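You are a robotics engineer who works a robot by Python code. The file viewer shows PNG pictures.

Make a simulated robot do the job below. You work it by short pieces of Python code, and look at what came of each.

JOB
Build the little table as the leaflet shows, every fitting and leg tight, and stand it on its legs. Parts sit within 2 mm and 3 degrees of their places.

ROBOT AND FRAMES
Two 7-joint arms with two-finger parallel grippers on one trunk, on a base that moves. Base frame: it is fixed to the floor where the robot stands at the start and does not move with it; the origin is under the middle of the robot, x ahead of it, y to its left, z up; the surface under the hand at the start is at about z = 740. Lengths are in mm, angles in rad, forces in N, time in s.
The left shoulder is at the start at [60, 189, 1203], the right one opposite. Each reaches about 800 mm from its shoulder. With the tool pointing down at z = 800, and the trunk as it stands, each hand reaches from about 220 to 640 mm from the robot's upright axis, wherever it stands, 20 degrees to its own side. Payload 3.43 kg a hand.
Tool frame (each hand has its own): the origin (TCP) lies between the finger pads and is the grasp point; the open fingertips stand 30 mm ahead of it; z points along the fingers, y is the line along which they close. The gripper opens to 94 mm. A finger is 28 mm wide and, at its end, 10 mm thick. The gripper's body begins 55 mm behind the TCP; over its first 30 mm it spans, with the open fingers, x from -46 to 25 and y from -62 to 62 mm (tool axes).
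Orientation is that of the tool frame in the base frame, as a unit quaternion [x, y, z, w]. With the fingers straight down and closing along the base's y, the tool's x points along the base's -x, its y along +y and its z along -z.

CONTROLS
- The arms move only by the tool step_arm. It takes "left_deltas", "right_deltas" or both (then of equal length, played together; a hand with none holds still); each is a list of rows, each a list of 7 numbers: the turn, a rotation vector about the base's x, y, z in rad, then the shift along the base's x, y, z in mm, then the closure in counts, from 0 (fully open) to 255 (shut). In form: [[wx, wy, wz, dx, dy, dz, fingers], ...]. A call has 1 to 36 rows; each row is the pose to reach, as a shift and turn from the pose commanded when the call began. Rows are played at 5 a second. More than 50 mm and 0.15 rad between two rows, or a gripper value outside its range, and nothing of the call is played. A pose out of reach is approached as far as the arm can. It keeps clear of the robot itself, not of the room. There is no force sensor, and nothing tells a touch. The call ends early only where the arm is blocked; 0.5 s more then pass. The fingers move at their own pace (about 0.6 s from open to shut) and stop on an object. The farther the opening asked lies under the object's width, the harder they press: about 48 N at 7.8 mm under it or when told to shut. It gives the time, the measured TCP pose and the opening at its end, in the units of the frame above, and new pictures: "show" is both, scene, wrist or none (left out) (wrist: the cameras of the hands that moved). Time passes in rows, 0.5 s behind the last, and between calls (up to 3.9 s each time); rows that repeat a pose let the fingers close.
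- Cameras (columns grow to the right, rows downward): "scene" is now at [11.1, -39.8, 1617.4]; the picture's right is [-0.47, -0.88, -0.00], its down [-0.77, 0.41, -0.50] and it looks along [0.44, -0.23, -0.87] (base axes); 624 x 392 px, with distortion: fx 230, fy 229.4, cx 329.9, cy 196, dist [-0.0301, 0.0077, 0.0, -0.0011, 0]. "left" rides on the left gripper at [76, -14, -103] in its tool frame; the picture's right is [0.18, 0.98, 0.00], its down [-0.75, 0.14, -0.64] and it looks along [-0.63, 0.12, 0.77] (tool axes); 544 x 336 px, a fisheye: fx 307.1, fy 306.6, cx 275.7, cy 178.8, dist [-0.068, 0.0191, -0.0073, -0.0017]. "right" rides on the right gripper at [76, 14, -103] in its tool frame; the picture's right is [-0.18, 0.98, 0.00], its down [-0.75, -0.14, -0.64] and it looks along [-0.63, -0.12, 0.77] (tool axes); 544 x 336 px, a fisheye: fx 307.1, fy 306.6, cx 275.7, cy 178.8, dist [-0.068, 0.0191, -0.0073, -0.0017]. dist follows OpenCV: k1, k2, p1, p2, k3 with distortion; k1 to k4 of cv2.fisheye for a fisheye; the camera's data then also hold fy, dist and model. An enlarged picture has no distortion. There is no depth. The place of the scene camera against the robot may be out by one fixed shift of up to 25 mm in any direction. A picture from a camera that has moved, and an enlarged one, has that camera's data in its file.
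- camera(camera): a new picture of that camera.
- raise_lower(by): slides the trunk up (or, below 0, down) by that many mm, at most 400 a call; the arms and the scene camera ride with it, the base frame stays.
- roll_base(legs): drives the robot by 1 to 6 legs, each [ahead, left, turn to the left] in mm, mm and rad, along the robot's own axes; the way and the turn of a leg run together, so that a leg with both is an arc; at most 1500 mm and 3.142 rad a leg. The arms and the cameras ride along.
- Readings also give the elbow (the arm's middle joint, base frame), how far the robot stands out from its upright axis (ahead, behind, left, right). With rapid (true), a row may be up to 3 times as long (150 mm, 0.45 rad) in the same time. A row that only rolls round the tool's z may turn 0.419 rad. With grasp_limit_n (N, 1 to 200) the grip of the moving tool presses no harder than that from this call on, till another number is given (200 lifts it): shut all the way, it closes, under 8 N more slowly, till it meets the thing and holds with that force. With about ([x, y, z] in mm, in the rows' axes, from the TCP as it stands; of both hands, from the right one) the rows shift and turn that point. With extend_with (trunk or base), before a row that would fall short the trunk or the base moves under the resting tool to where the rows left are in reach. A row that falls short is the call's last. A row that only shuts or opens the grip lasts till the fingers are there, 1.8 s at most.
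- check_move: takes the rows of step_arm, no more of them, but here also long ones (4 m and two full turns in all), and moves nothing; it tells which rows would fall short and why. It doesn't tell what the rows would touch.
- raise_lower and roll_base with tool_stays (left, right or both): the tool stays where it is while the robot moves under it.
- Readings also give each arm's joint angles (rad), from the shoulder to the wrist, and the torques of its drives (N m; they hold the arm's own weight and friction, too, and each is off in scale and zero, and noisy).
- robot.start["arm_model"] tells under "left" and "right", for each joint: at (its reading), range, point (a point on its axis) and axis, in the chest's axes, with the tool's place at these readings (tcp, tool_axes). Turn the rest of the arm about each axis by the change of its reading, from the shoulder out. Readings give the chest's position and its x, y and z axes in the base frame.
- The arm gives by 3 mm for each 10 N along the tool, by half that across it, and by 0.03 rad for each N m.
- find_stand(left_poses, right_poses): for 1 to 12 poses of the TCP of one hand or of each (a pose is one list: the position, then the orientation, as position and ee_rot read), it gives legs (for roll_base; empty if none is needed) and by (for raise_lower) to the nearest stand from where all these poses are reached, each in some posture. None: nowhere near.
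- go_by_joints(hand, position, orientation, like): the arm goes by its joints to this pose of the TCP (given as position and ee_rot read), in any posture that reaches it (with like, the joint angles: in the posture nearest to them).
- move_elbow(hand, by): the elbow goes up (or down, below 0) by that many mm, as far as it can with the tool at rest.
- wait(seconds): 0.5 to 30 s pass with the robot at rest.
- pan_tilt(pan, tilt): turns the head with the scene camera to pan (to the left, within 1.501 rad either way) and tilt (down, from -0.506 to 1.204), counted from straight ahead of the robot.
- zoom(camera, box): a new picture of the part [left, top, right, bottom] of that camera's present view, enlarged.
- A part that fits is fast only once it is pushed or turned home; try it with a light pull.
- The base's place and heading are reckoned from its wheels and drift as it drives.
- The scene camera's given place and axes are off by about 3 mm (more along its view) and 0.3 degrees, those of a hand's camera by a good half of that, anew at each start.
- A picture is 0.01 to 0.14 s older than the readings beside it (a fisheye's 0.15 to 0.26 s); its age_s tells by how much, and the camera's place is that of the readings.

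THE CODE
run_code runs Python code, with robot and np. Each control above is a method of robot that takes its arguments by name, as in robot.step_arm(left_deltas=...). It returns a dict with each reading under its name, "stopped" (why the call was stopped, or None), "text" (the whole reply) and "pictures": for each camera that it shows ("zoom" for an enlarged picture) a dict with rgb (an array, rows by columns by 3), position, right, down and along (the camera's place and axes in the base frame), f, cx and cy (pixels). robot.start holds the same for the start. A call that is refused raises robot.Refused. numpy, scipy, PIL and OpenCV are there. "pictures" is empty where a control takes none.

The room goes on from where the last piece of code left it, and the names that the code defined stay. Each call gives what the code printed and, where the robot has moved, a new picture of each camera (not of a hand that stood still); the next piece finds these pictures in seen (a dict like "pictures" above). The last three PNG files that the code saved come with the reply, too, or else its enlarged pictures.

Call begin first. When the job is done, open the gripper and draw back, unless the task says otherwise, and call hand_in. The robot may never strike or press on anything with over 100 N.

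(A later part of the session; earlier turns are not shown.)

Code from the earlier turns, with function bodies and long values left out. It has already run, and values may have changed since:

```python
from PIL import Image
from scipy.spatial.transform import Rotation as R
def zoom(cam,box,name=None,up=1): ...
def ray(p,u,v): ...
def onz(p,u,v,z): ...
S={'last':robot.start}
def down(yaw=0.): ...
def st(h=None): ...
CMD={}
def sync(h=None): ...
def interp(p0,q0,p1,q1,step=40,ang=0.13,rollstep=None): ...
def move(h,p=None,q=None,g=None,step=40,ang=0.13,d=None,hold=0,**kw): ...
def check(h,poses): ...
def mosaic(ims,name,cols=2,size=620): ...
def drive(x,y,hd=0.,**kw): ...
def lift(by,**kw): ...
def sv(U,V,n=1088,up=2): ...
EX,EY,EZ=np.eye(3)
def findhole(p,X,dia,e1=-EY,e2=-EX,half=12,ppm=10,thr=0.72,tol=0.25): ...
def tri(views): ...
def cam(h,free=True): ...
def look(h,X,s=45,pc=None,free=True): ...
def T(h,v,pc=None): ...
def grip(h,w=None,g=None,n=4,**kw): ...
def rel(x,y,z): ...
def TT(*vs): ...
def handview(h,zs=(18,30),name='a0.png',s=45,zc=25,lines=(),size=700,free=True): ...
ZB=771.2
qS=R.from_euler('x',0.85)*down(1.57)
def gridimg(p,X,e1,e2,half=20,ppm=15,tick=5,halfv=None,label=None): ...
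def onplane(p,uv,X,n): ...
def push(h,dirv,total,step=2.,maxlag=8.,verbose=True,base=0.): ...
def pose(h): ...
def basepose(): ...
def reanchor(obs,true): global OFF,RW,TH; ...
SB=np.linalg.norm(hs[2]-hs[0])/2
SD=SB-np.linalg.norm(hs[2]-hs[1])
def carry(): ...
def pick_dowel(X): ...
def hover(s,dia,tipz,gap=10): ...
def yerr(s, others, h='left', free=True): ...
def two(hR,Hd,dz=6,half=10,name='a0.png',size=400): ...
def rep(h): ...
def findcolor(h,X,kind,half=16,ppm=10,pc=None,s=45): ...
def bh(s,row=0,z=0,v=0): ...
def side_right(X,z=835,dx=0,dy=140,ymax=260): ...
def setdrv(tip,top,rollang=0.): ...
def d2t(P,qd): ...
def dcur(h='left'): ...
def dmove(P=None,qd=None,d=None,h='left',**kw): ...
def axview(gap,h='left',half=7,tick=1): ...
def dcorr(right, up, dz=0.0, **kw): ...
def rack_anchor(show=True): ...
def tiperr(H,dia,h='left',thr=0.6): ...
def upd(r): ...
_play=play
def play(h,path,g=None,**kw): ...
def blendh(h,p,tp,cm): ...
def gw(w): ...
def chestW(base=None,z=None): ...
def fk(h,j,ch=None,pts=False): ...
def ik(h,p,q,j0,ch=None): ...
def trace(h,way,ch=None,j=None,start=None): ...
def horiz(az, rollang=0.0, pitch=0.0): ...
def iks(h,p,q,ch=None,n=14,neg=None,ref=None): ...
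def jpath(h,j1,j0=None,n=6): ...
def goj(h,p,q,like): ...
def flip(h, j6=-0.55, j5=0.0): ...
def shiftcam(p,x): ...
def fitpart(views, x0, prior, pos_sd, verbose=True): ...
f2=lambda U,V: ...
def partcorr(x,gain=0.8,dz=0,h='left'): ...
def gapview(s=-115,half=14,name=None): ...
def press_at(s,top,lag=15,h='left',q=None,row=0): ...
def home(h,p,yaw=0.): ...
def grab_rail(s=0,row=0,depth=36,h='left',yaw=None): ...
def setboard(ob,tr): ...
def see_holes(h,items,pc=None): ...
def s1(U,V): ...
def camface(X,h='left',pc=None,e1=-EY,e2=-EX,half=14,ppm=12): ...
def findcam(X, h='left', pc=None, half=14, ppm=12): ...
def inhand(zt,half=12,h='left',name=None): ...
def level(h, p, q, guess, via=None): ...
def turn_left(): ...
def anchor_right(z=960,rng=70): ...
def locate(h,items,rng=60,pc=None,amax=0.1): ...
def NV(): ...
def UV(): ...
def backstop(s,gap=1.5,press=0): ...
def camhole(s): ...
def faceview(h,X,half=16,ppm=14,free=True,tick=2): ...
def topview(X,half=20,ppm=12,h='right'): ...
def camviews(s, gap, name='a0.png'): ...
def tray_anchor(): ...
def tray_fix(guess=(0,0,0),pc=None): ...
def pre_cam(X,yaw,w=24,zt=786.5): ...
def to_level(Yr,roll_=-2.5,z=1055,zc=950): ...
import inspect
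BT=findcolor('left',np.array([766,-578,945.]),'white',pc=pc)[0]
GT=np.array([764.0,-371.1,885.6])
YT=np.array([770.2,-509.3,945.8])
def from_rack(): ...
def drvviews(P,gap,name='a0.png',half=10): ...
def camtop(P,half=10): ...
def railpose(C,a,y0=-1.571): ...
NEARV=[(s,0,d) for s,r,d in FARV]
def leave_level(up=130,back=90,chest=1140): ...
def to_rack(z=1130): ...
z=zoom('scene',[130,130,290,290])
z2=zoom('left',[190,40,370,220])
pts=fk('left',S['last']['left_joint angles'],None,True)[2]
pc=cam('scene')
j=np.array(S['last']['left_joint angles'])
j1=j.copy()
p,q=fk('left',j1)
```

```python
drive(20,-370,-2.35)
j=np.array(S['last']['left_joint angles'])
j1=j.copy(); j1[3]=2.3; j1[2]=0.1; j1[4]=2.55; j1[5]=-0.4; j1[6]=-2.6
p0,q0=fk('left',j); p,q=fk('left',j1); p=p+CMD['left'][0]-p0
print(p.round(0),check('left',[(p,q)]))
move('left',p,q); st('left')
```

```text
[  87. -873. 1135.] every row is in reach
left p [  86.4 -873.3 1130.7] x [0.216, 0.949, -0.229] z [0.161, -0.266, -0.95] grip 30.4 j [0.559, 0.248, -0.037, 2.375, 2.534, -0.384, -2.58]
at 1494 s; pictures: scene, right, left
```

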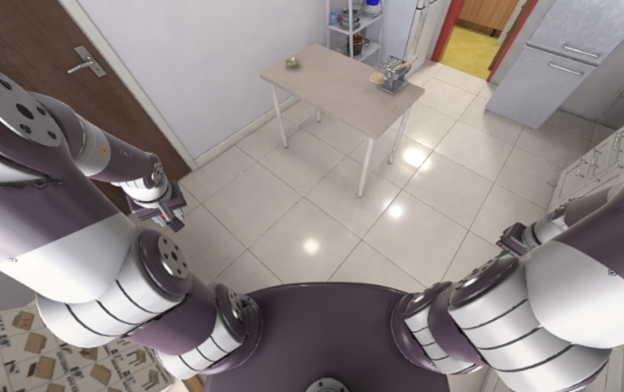

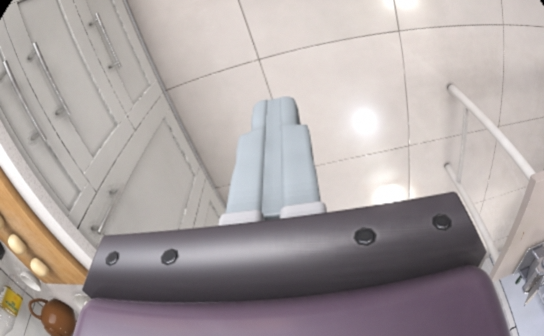

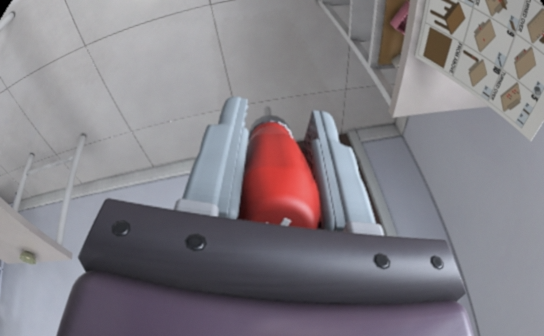

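```python
def jrows(h,j1,n=14,dry=False):
    j=np.array(S['last'][h+'_joint angles']); p0,q0=fk(h,j); dp=CMD[h][0]-p0
    way=[(fk(h,j+(np.array(j1)-j)*t)[0]+dp,fk(h,j+(np.array(j1)-j)*t)[1]) for t in np.arange(1,n+1)/n]
    t_=check(h,way); print(t_[:200],[w[0].round(0).tolist() for w in way[::max(1,n//4)]])
    if dry or 'every row' not in t_: return False
    path=[]; a=CMD[h]
    for w in way: path+=interp(a[0],a[1],w[0],w[1]); a=w
    play(h,path); print(S['last'][h+'_joint angles']); return True
jrows('left',[0.56,0.3,0.1,2.2,0.0,-0.5,0.0],n=20)
```

```text
every row is in reach [[94.0, -881.0, 1137.0], [114.0, -927.0, 1156.0], [102.0, -978.0, 1181.0], [58.0, -1014.0, 1201.0]]
[0.562, -0.087, 0.761, 1.785, -0.009, -0.36, 0.014]
at 1498 s; pictures: scene, left
```

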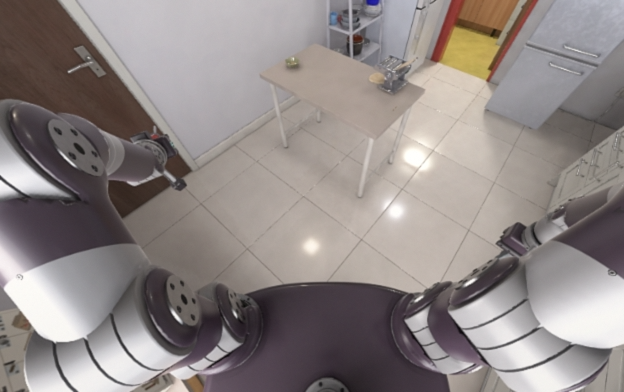

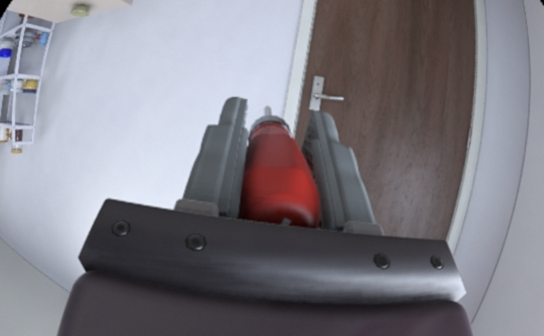

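```python
j=np.array(S['last']['left_joint angles']); j1=j.copy(); j1[5]=0.35; j1[4]=0
p,q=fk('left',j1); p=p+[0,0,40]; print(p.round(0),pose('left')[0].round(0))
j2,e=ik('left',p,q,j1); print(j2.round(2),e)
try:
    goj('left',p,q,j2)
    b=basepose(); move('left',rel(330,380,1150),down(b[2]+0.6))
except robot.Refused as e: print('refused',e)
st()
```

```text
[  35. -916. 1154.] [    9. -1022.  1204.]
[ 0.56 -0.14  0.69  1.78 -0.    0.48  0.01] 0.0010145762779971226
left p [  63.6 -868.2 1148.8] x [0.171, 0.985, -0.006] z [-0.002, -0.006, -1.0] grip 30.3 j [0.623, -0.024, 0.531, 1.817, 0.0, 0.812, -0.019]
right p [-418.1 -220.5 1107.6] x [1.0, -0.001, 0.001] z [0.001, 0.003, -1.0] grip 0.3 j [1.026, -0.052, 0.503, 2.108, -0.002, 0.585, -0.227]
base [22.324, -366.491, -2.343] chest z 1234.0 out [379.0, 254.0, 433.0, 474.0] t 1501.0 stopped None
at 1501 s; pictures: scene, left
```

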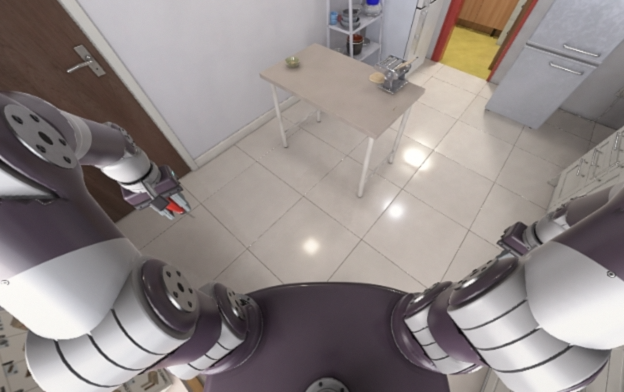

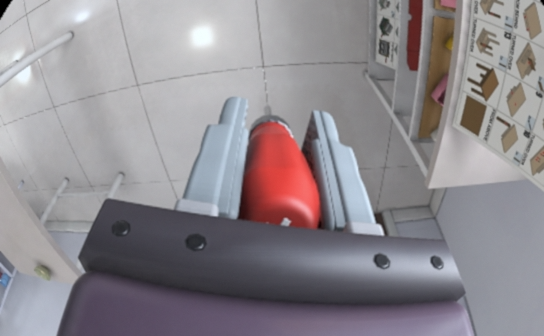

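```python
b=basepose(); Rb=R.from_euler('z',b[2])
move('left',rel(400,150,1100),down(b[2]))
print(qS.as_matrix().round(2))
move('right',rel(300,-330,1050),down(b[2])); move('right',rel(400,-110,1000),Rb*qS,hold=2)
pl=cam('left'); pr=cam('right')
Xg=T('left',[-45,0,110],pl)
zl=look('left',T('left',[-55,0,125],pl),45,pl); zr=look('right',Xg,150,pr)
mosaic([zl['rgb'],zr['rgb']],'a0.png',2,620); print(zl['rgb'].shape,zr['rgb'].shape); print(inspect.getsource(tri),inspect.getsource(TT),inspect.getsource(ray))
```

```text
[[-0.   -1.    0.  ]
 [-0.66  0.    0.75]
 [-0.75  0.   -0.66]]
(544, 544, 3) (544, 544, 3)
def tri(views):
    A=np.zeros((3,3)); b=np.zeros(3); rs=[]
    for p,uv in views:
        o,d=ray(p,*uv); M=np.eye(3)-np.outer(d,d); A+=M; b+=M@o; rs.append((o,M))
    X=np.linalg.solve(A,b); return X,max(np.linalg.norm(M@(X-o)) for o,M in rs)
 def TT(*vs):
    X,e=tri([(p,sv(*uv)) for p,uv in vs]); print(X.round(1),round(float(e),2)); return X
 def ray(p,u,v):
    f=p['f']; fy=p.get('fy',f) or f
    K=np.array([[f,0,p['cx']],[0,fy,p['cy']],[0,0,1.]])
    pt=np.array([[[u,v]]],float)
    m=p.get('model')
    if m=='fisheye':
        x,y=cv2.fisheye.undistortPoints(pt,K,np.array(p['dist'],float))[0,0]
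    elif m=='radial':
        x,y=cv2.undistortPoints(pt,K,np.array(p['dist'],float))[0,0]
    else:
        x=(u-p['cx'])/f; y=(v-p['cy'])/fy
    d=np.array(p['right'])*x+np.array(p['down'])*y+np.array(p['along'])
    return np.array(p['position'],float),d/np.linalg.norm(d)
at 1509 s; pictures: scene, right, left, a0.png
```

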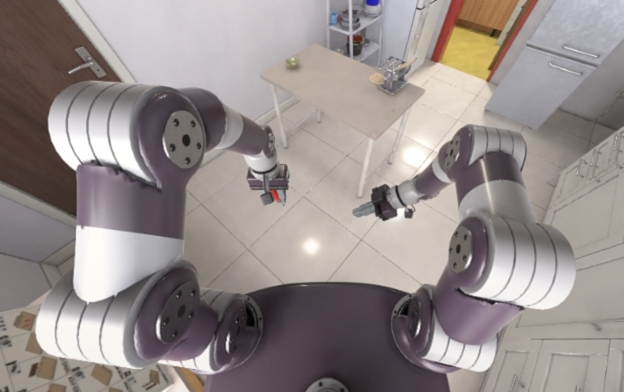

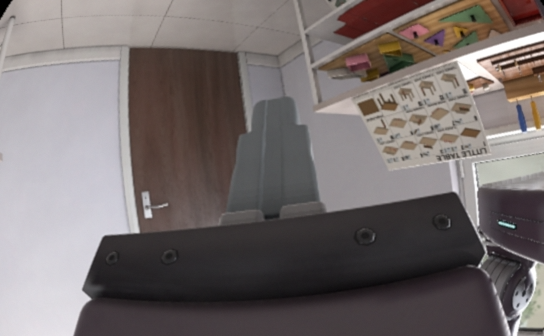

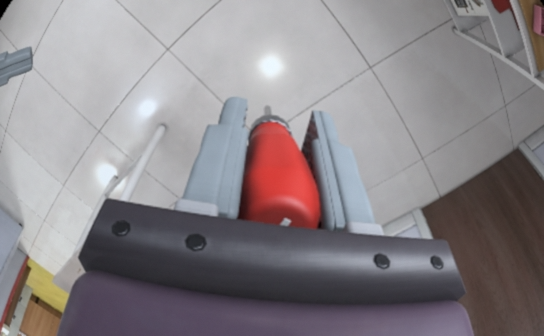

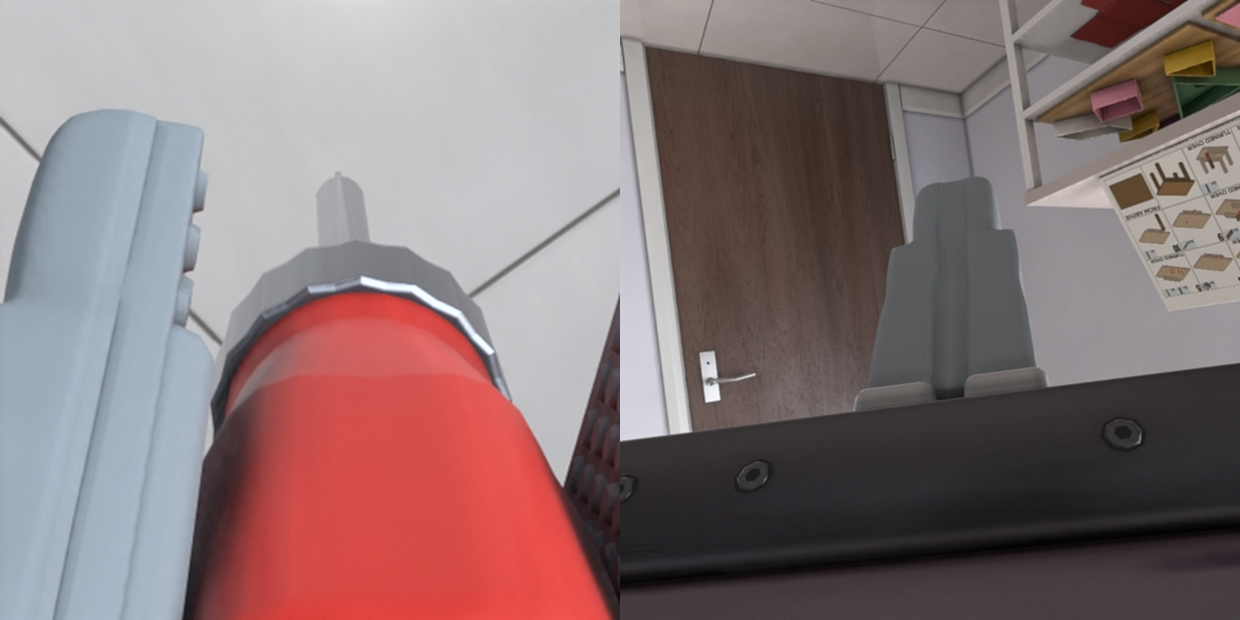

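```python
move('right',rel(440,-90,1130),Rb*qS,g=0,hold=2)
pl=cam('left'); pr=cam('right')
Xg=T('left',[-30,0,60],pl)
zr=look('right',Xg,220,pr)
Image.fromarray(zr['rgb']).resize((1088,1088),Image.LANCZOS).save('a0.png')
```

```text
NOTE: ['right hand out of reach, approached as far as the arm can: row 3 (row 3: joint 6 at its end (1 is at the shoulder); short by 25.0 mm and 0.0 rad)']
(resync)
at 1510 s; pictures: scene, right, a0.png
```

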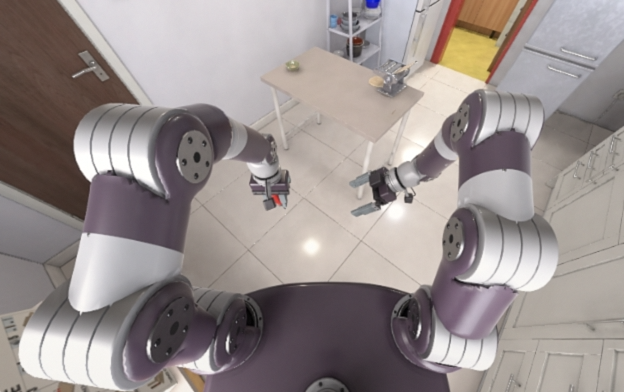

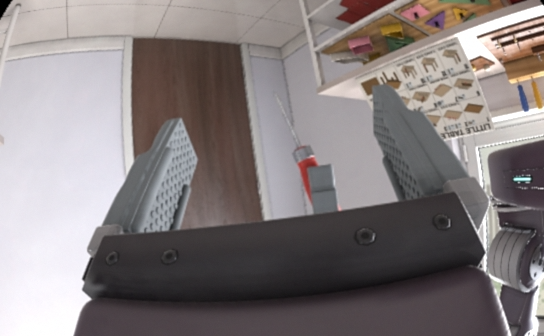

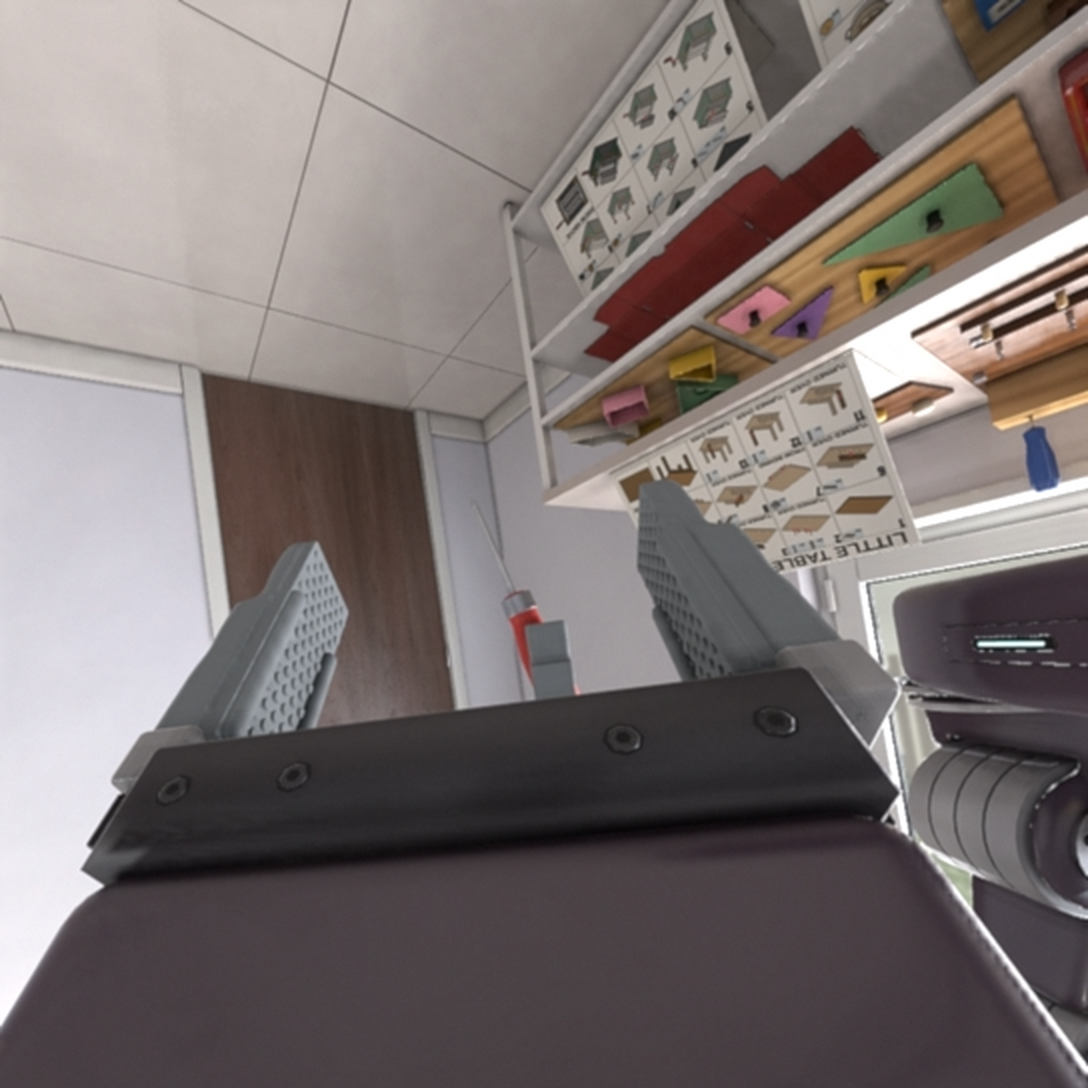

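```python
pl=cam('left'); pr=cam('right'); tp,tq=pl['tool']; nY=tq.apply([0,1,0])
tipg=onplane(zr,sv(472,500),tp,nY); colg=onplane(zr,sv(517,598),tp,nY)
print(tq.inv().apply(tipg-tp),tq.inv().apply(colg-tp))
z1=look('right',tipg*0.5+colg*0.5,80,pr)
im=gridimg(z1,T('left',[-30,0,90],pl),tq.apply([1,0,0]),tq.apply([0,0,1]),40,8,10,halfv=65)
Image.fromarray(im).save('a0.png')
zl=look('left',tipg,45,pl)
im=gridimg(zl,tipg,tq.apply([0,1,0]),tq.apply([0.94,0,0.34]),14,15,2); Image.fromarray(im).save('a1.png')
```

```text
[56.76 -0.   51.05] [ 34.69   0.   130.24]
at 1510 s; pictures: a0.png, a1.png
```

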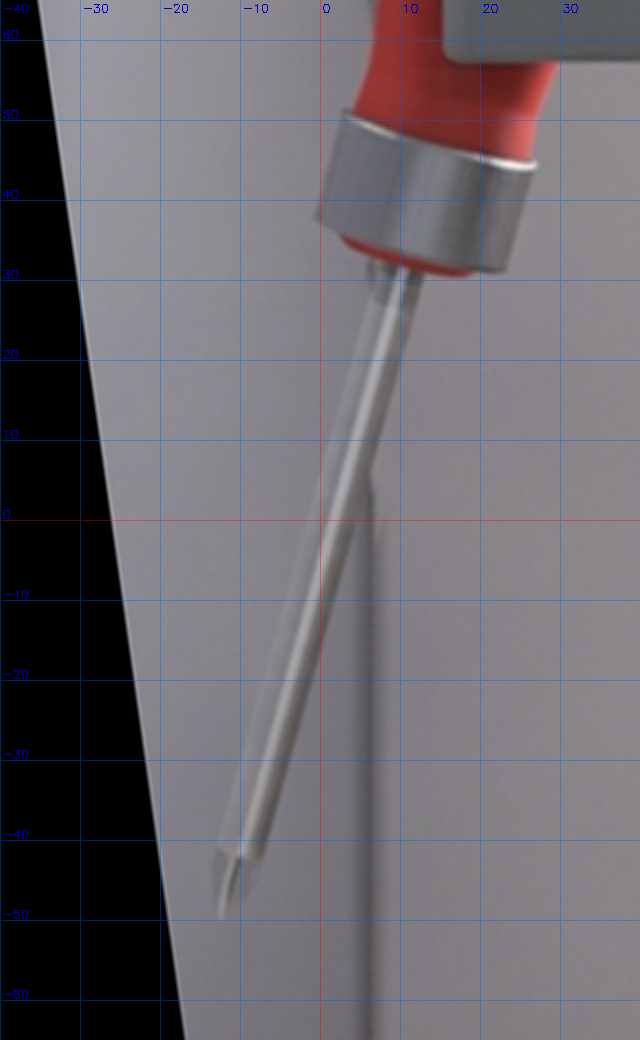

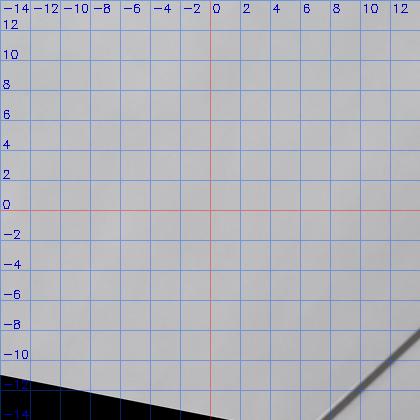

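```python
setdrv([-42.6,0,139.7],[-20.4,0,59])
a=axview(0,half=10,tick=2)
b=basepose()
move('right',rel(300,-330,1080),down(b[2]),g=255); move('right',rel(200,-420,1080),down(b[2]-0.8))
move('left',rel(300,380,1150),down(b[2]+0.7)); move('left',rel(60,430,1150),down(b[2]+1.57))
drive(22,-366,-1.571)
st()
Image.fromarray(a).save('a0.png')
```

```text
left p [ 448.  -432.4 1152.5] x [-1.0, 0.016, -0.004] z [0.004, 0.001, -1.0] grip 30.3 j [1.593, -0.304, 0.684, 2.091, -0.003, 0.668, -0.021]
right p [-404.1 -559.1 1077.1] x [0.724, 0.689, -0.002] z [-0.0, -0.003, -1.0] grip 0.0 j [1.047, 0.325, 0.188, 2.342, 0.002, 0.284, -0.255]
base [21.021, -366.548, -1.586] chest z 1259.5 out [257.0, 241.0, 474.0, 474.0] t 1522.5 stopped None
at 1522 s; pictures: scene, right, left, a0.png
```

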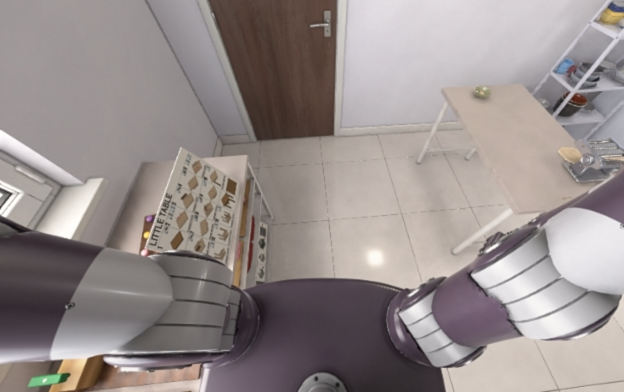

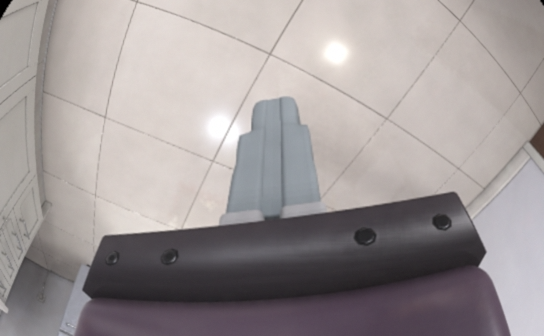

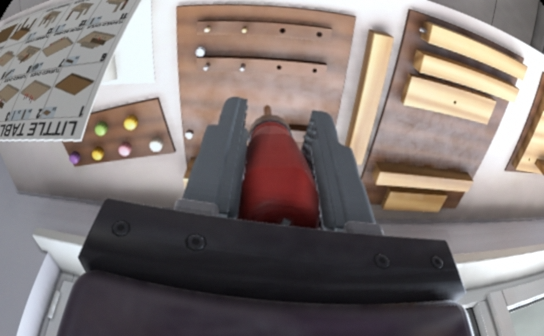

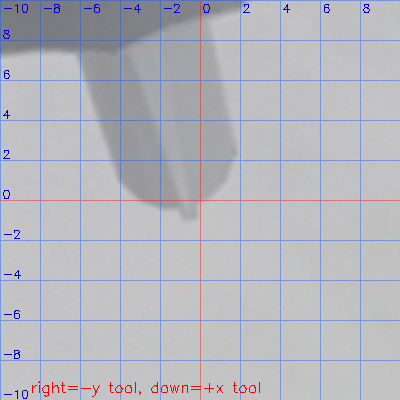

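```python
setdrv([-43.6,0.7,139.5],[-21,0.4,59])
RACKH=[[768.3,-375.5,819],[769,-443.7,819],[769.9,-512.2,819],[770.8,-581.5,819]]
reanchor([[780,-324],[785,-392],[790,-460.5],[795,-529]],[r[:2] for r in RACKH])
drive(105,-385,-1.6)
print(check('left',[d2t([700,-444,985],down(0.6)),d2t([769,-444,975],down(1.05)),d2t([769,-444,754],down(1.05))]))
dmove([690,-444,985],down(0.3),hold=2)
pc=cam('left')
Image.fromarray(gridimg(pc,[770,-475,819],-EY,-EX,190,3,20,halfv=90)).save('a0.png'); st()
```

```text
reanchor: angle -0.0608 shift [-18.  -51.9] res 0.38 base [   8.07 -371.95   -1.65]
left hand would fall short: row 1, 2, 3 (row 1: joint 6 at its end (1 is at the shoulder); short by 31.0 mm and 0.122 rad; another posture of the arm reaches the last pose; with extend_with the robot looks for a place from which the rows are in reach)
NOTE: ['left hand out of reach, approached as far as the arm can: row 4 (row 4: joint 6 at its end (1 is at the shoulder); short by 31.0 mm and 0.087 rad)']
(resync)
left p [ 657.1 -449.1 1132.8] x [-0.949, -0.228, 0.22] z [-0.212, -0.06, -0.975] grip 30.3 j [1.646, 0.501, 0.143, 1.737, 0.061, 0.977, 0.155]
right p [-323.9 -568.6 1078.1] x [0.736, 0.677, -0.004] z [-0.003, -0.002, -1.0] grip 0.0 j [1.047, 0.325, 0.188, 2.342, 0.005, 0.284, -0.258]
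base [99.608, -390.801, -1.602] chest z 1259.6 out [261.0, 243.0, 646.0, 473.0] t 1526.8 stopped None
at 1527 s; pictures: scene, right, left, a0.png
```

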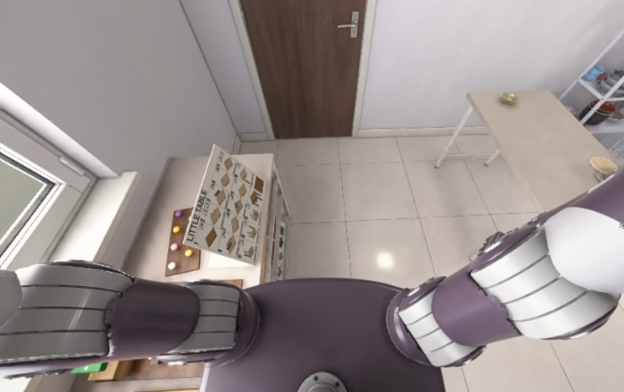

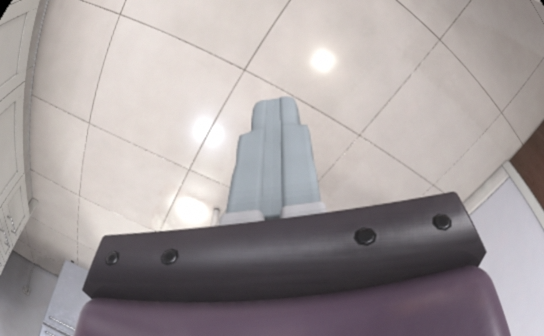

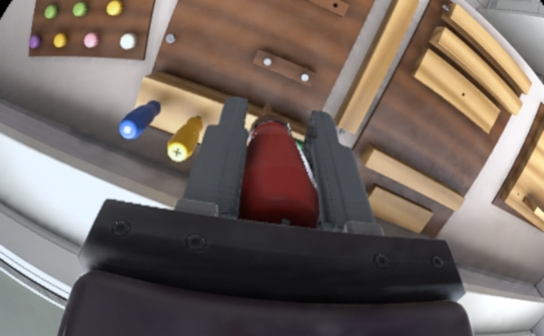

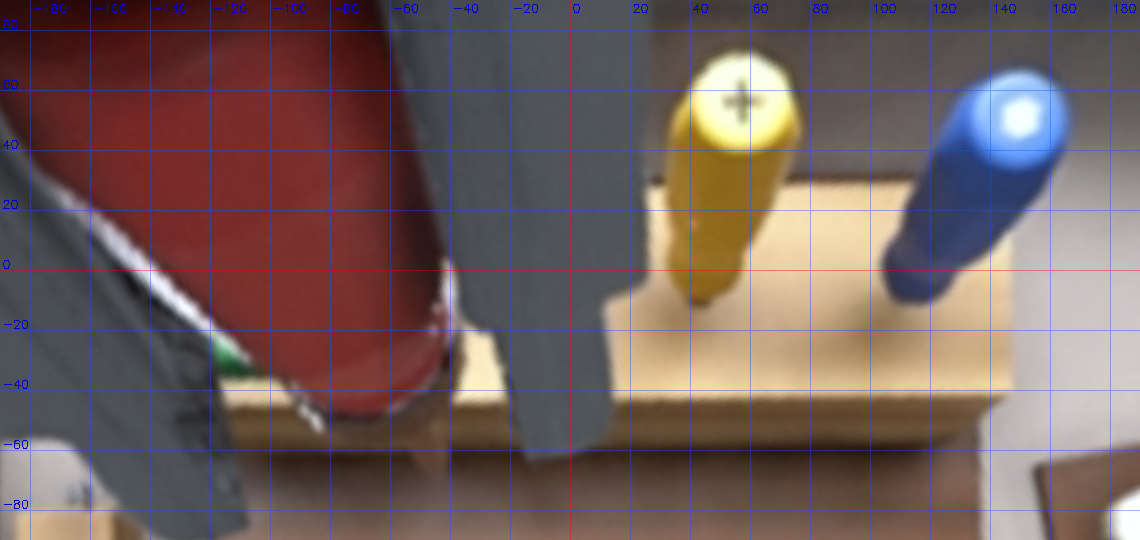

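```python
y_=findcolor('left',YT+[-6,-5,0],'cross',pc=pc)[0]; b_=findcolor('left',BT+[-6,-5,0],'white',pc=pc)[0]; print(y_,b_)
if y_ is not None: reanchor([y_],[YT])
way=[d2t([680,-444,940],down(1.2)),d2t([700,-444,930],down(2.094)),d2t([769,-444,880],down(2.094)),d2t([769,-444,754],down(2.094))]
t_=check('left',way); print(t_)
if 'every row' in t_:
    for w in way[:3]: move('left',*w)
    dmove([769,-444,860],hold=2)
    Image.fromarray(axview(41,half=16,tick=2)).save('a0.png')
    print(tiperr(np.array(RACKH[1],float),9.5))
```

```text
[ 762.77 -514.87  945.8 ] [ 759.24 -580.58  945.  ]
reanchor: angle 0.0000 shift [7.4 5.6] res 0.0 base [ 107.04 -385.23   -1.6 ]
every row is in reach
(None, np.float64(40.088398821323366))
at 1533 s; pictures: scene, left, a0.png
```

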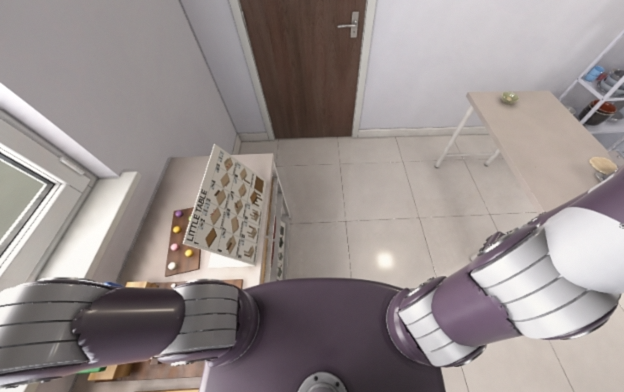

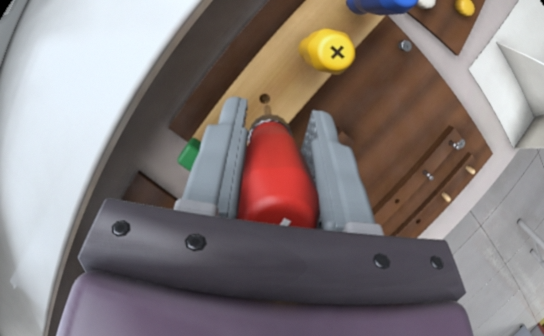

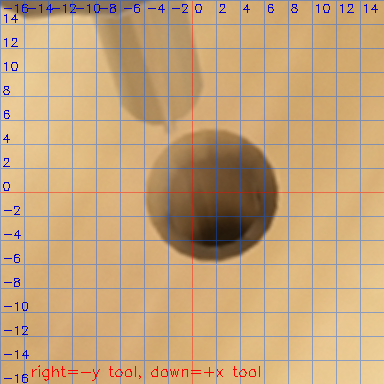

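```python
dcorr(1.5,-0.3,dz=28)
a=axview(12,half=12,tick=2); Image.fromarray(a).save('a0.png')
l=push('left',[0,0,-1],30,step=5,maxlag=3.2,verbose=False); print(np.round(l,1))
if l[-1]<3.2:
    dmove([*dcur()[0][:2],754+10],step=8)
    l=push('left',[0,0,-1],18,step=2,maxlag=2.2,verbose=False); print(np.round(l,1),dcur()[0])
rep('left')
```

```text
[-1.4 -0.2 -0.7 -0.2  0.1  0.5]
[ 1.2 -0.2 -1.3  0.5  1.1  3.1] [ 770.45 -443.51  752.  ]
p [ 771.2 -445.7  901.2] err [-1.5  1.4  3.1] rot(tool) [ 3. -1. -2.] j7 1.358 tq7 -0.01 w 30.3
at 1542 s; pictures: scene, left, a0.png
```

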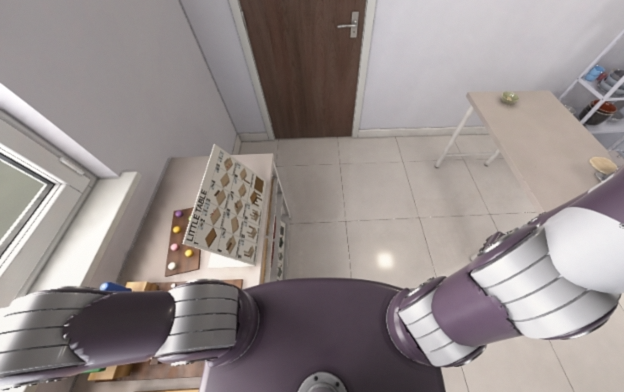

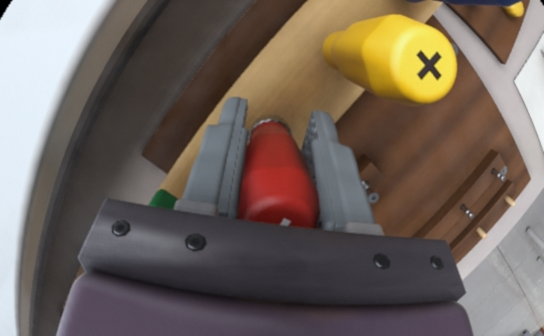

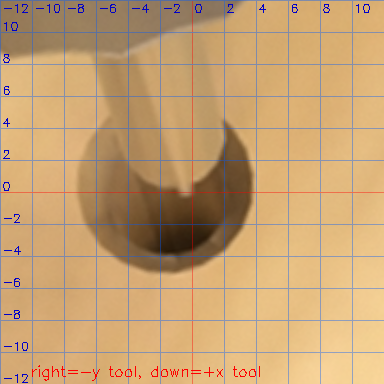

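```python
move('left',d=[0,0,2.5]); grip('left',48,n=5); move('left',d=[0,0,100],step=15)
move('left',[750,-443,1050],down(1.0),g=0); move('left',[750,-443,1060],down(0),hold=2)
pc=cam('left')
print('red',findcolor('left',np.array([769,-443.7,945.]),'white',pc=pc),'yellow',findcolor('left',YT,'cross',pc=pc),'green',findcolor('left',GT,'white',pc=pc))
Image.fromarray(gridimg(pc,[770,-475,819],-EY,-EX,190,3,20,halfv=90)).save('a0.png')
```

```text
red (array([ 770.31, -439.49,  945.  ]), np.float64(0.1884246804688399)) yellow (array([ 771.31, -509.45,  945.8 ]), np.float64(0.0045483986130721195)) green (array([ 766.56, -372.74,  885.6 ]), np.float64(0.18625481853194525))
at 1550 s; pictures: scene, left, a0.png
```

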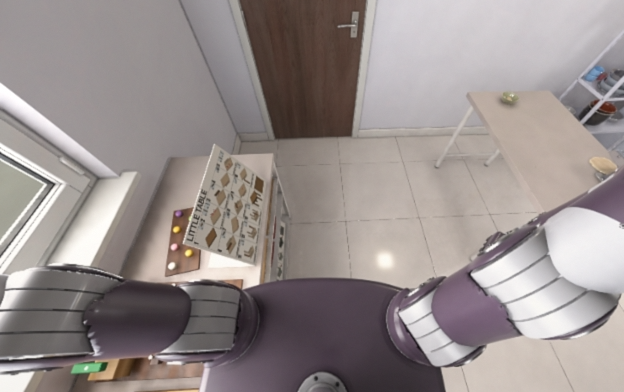

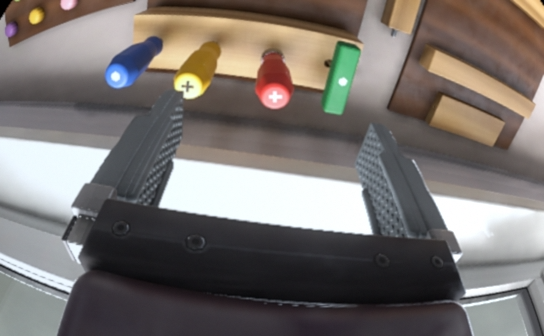

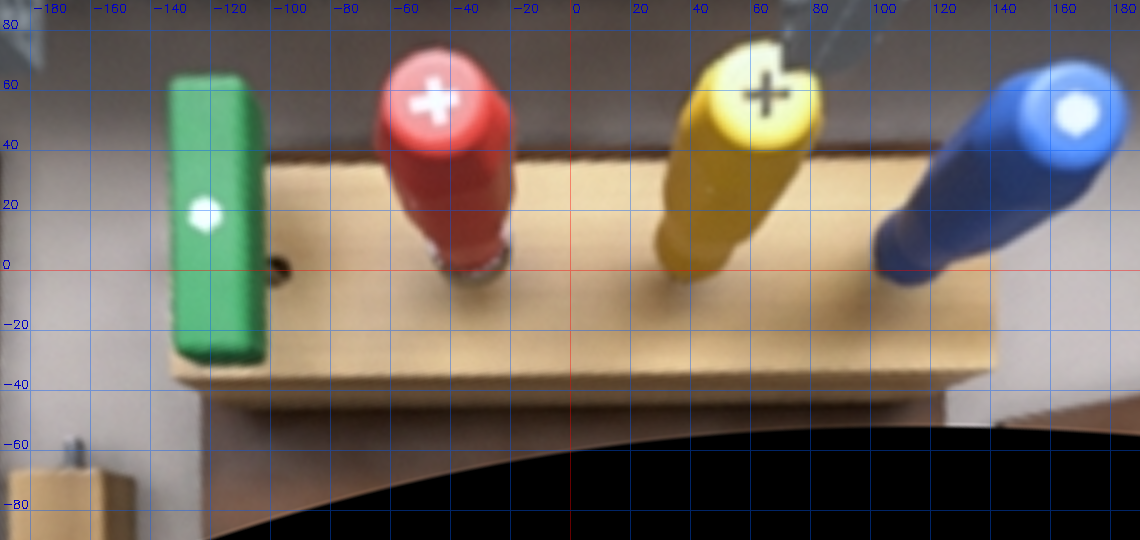

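```python
class Halt(Exception): pass
def play(h,path,g=None,soft=False,**kw):
    r=_play(h,path,g,**kw)
    if r.get('extra') or r['stopped']:
        sync(h)
        if not soft: raise Halt('move did not finish: %s'%(r.get('extra') or r['stopped']))
    return r
def home(h,p,yaw=0.):
    q=down(yaw); p=np.array(p,float); b=basepose(); sg=1 if h=='left' else -1
    sh=rel(60,189*sg,0); az=np.arctan2(p[1]-sh[1],p[0]-sh[0]); j7=(yaw-az+np.pi)%(2*np.pi)-np.pi
    j,e=ik(h,p,q,np.array([sg*(az-b[2]),0.5,0.3,1.9,0,0.45,sg*j7]))
    r=goj(h,p,q,j)
    if r['stopped']: raise Halt('home stopped')
    print(h,S['last'][h+'_joint angles'])
_drive=drive
def drive(x,y,hd=0.,**kw):
    r=_drive(x,y,hd,**kw)
    if r['stopped']: raise Halt('drive stopped')
    return r
from_rack()
lift(1140-S['last']['chest position'][2])
carry(); move('right',rel(170,-440,980),down(-0.7)); drive(60,-600,0)
move('left',(470,-430,860),down(0),g=0,hold=2)
pc=tray_anchor(); st()
```

```text
left p [ 470.7 -432.   861.1] x [-1.0, 0.003, -0.0] z [0.0, 0.006, -1.0] grip 93.8 j [-0.052, 0.611, 0.445, 1.813, -0.017, 0.271, 0.068]
right p [  232.  -1041.4   978.5] x [-0.789, 0.614, 0.002] z [0.0, 0.004, -1.0] grip 0.0 j [1.15, 0.274, 0.162, 2.32, 0.003, 0.387, -0.49]
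base [57.419, -607.617, 0.003] chest z 1139.8 out [459.0, 261.0, 257.0, 494.0] t 1571.1 stopped None
at 1571 s; pictures: scene, right, left, a0.png
```

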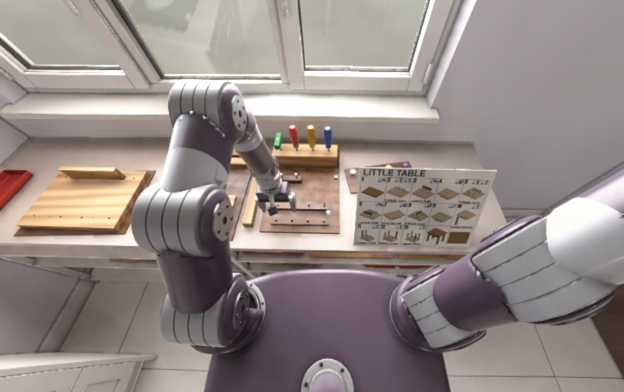

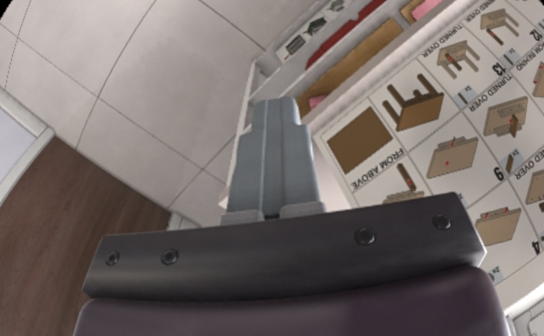

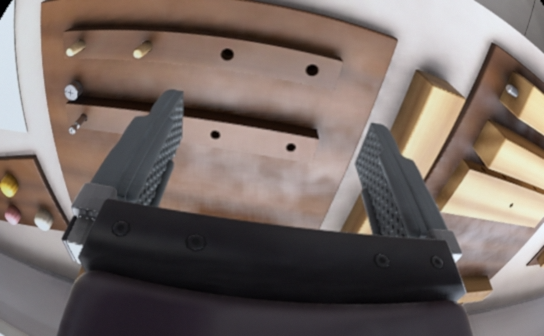

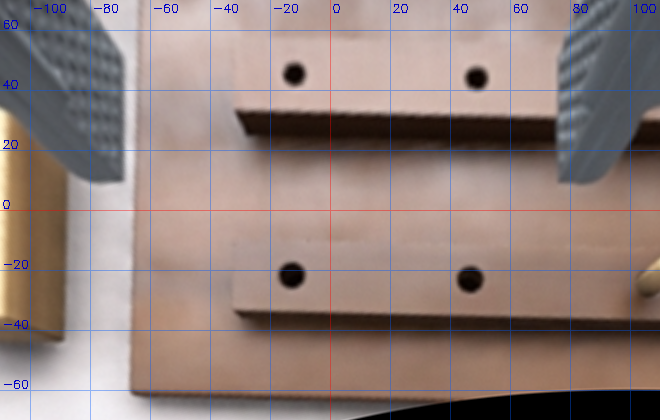

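```python
tray_fix((1,-18,0),pc)
a,b_=pick_dowel(np.array([457.8,-508.8,779.5]))
c=handview('left',(48,),name=None,zc=35)['im']
mosaic([a,b_,c],'a0.png',3,400); rep('left')
```

```text
2 tray holes
reanchor: angle 0.0290 shift [-0.6 17.4] res 0.13 base [  61.9  -601.73    0.03]
top [ 458.45 -508.75  779.5 ]
width 6.3
p [ 458.4 -513.1  897.3] err [-0.  -4.4  0.3] rot(tool) [-6.  2. -5.] j7 0.318 tq7 -0.09 w 6.3
at 1578 s; pictures: scene, left, a0.png
```

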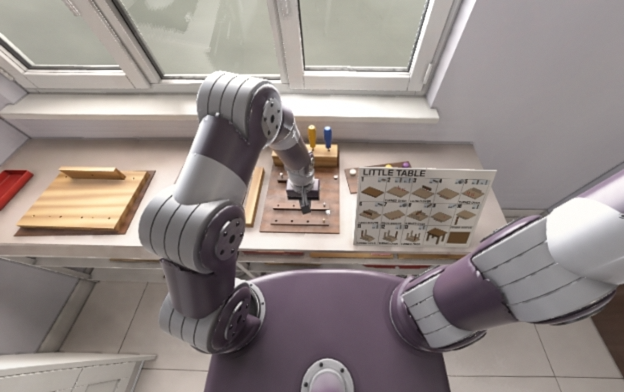

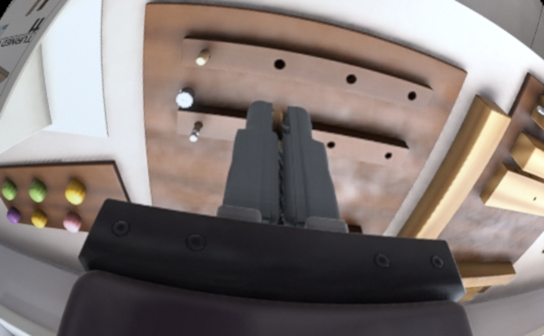

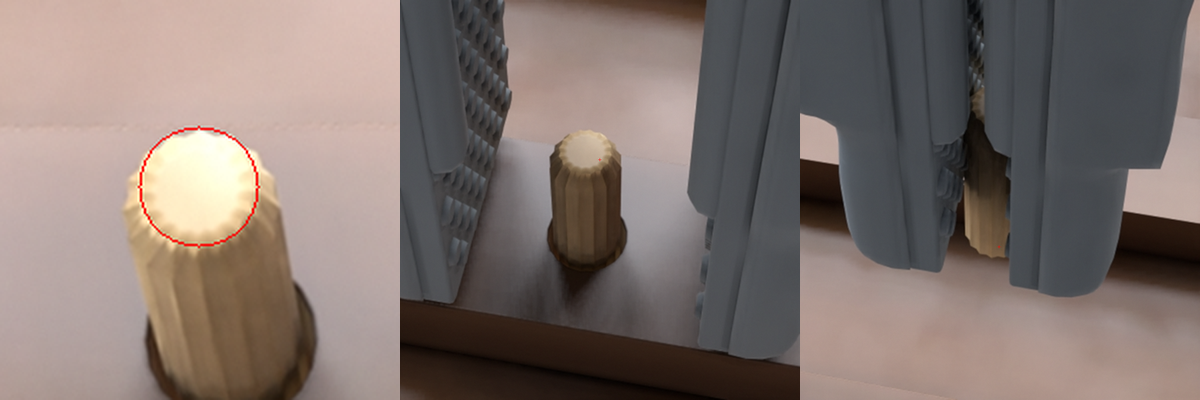

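```python
def at_board2(s,items=None,zh=120):
    carry(); drive(80,50,0)
    X=bh(s); move('left',[X[0]+55,bh(0)[1],ZB+zh],down(0),hold=2)
    ob,tr=locate('left',items or NEARV,rng=50,amax=0.06)
    if len(ob)<2: raise Halt('no holes')
    reanchor(ob,tr)
    side_right(bh(s))
at_board2(SD)
Hd,hR=hover(SD,7.8,48,gap=10)
e=yerr(SD,[(SB,4.2),(-SD,7.8)])
two(hR,Hd); st()
```

```text
coarse 105 -0.06 [-3.   4.5  0. ] 3 fine
reanchor: angle 0.0026 shift [-2.5 -3.1] res 0.25 base [83.65 56.01  0.  ]
Traceback (most recent call last):
  File "code40", line 30, in hover
    zr=look('right',Hd); f=findhole(zr,Hd,dia,half=25,tol=0.4)
                           ~~~~~~~~^^^^^^^^^^^^^^^^^^^^^^^^^^^
  File "code18", line 16, in findhole
    im=rect(p,X,e1,e2,half,ppm); g=im[...,:2].astype(float).mean(2)
  File "code18", line 10, in rect
    uv=proj(p,P.reshape(-1,3)).reshape(len(b),len(a),2).astype(np.float32)
       ~~~~^^^^^^^^^^^^^^^^^^^
  File "code4", line 17, in proj
    X=np.atleast_2d(np.array(X,float))-np.array(p['position'])
                                                ~^^^^^^^^^^^^
TypeError: 'NoneType' object is not subscriptable
at 1595 s; pictures: scene, right, left, n.png
```

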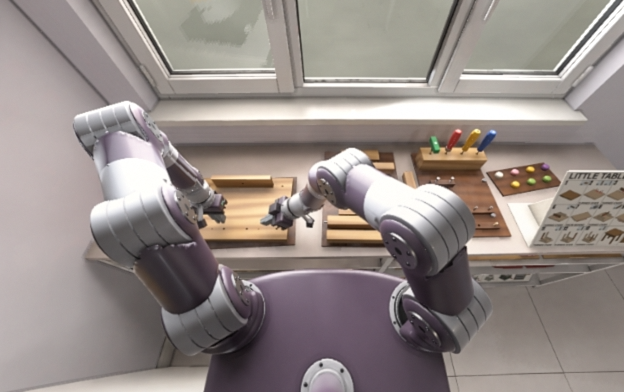

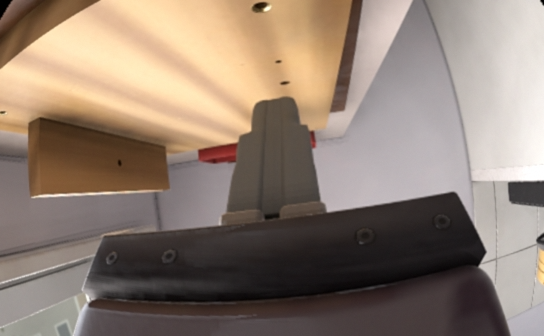

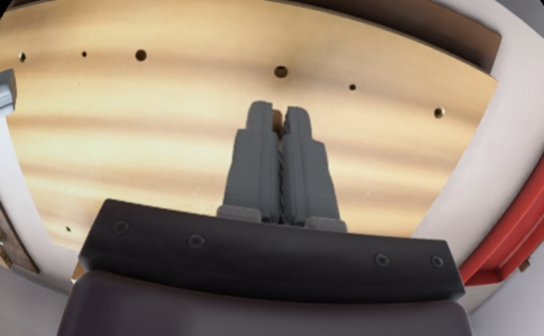

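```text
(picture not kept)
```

```python
grip('right',g=0)
pc=cam('left')
Image.fromarray(gridimg(pc,bh(0),-EY,-EX,190,3,20,halfv=50)).save('a0.png')
z=look('left',bh(SD),45,pc); Image.fromarray(gridimg(z,bh(SD),-EY,-EX,20,10,5)).save('a1.png')
```

```text
at 1596 s; pictures: scene, right, a0.png, a1.png
```

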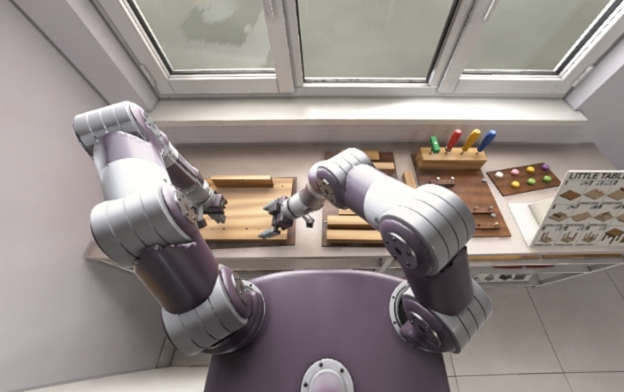

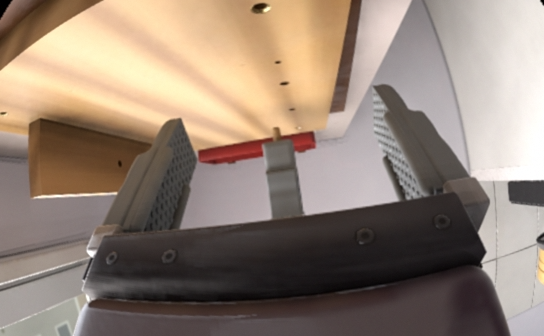

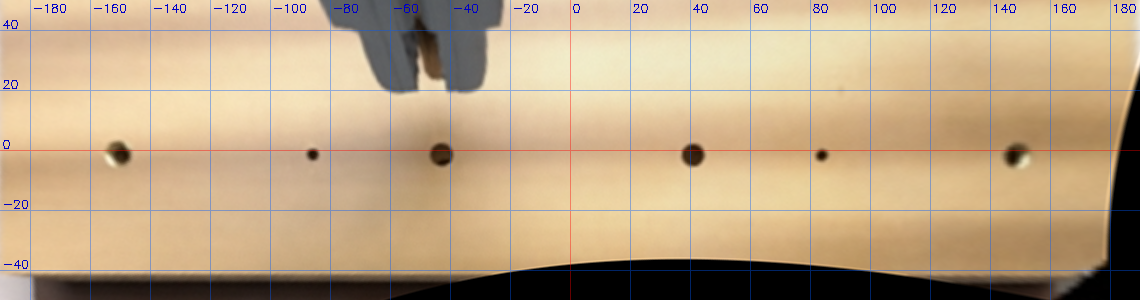

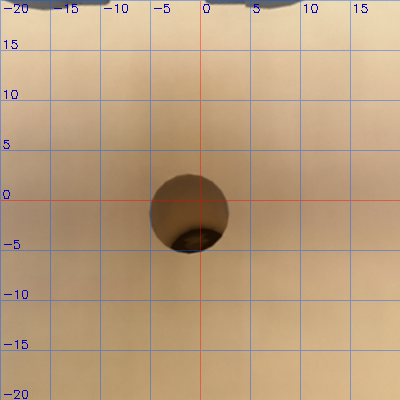

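```python
_findhole=findhole
def findhole(p,X,dia,thr=0.72,**kw):
    if p is None: return None
    for t in (thr,0.62,0.54,0.8,0.46):
        f=_findhole(p,X,dia,thr=t,**kw)
        if f is not None: return f
Hd,hR=hover(SD,7.8,48,gap=10)
e=yerr(SD,[(SB,4.2),(-SD,7.8)])
two(hR,Hd); rep('left')
```

```text
hole [446.02 435.87 771.2 ] right sees [445.84 435.87 770.81]
tool axis - hole [ 1.05 -0.9 ] 2 [[-2.4, 1.1], [-2.3, 2.6]]
p [447.3 435.7 828.9] err [ 1.2 -0.1 -0.3] rot(tool) [ 1.  2. -7.] j7 -0.552 tq7 0.0 w 6.3
at 1598 s; pictures: scene, left, a0.png
```

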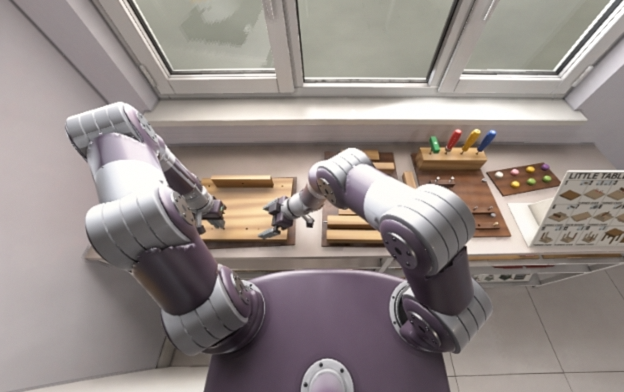

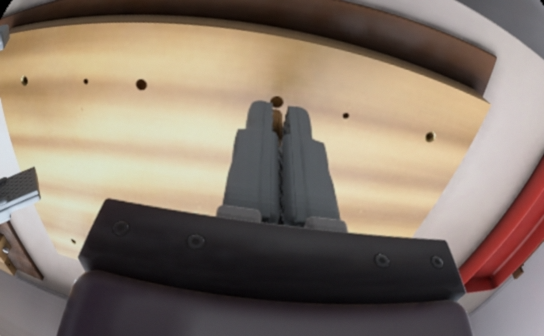

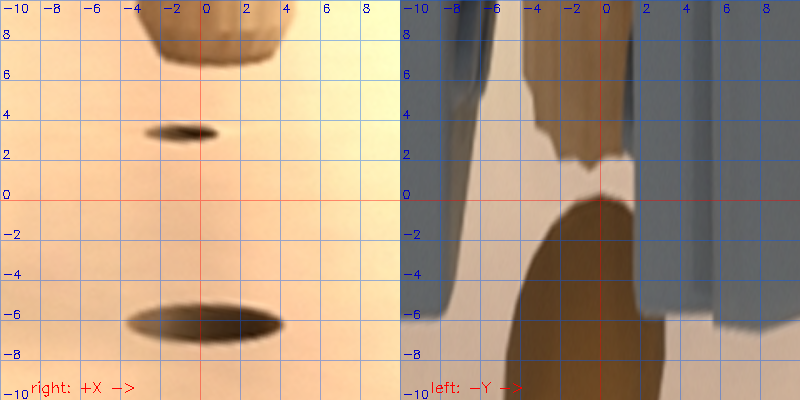

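```python
move('left',d=[-0.8,0.7,-11],step=6,hold=2)
e=yerr(SD,[(SB,4.2),(-SD,7.8)])
two(hR,Hd,dz=4); rep('left')
```

```text
tool axis - hole [-0.09  0.94] 2 [[-1.8, 0.5], [-1.8, 1.7]]
p [445.7 437.1 818.7] err [0.5 0.6 0.5] rot(tool) [-1.  2. -7.] j7 -0.555 tq7 0.03 w 6.3
at 1599 s; pictures: scene, left, a0.png
```

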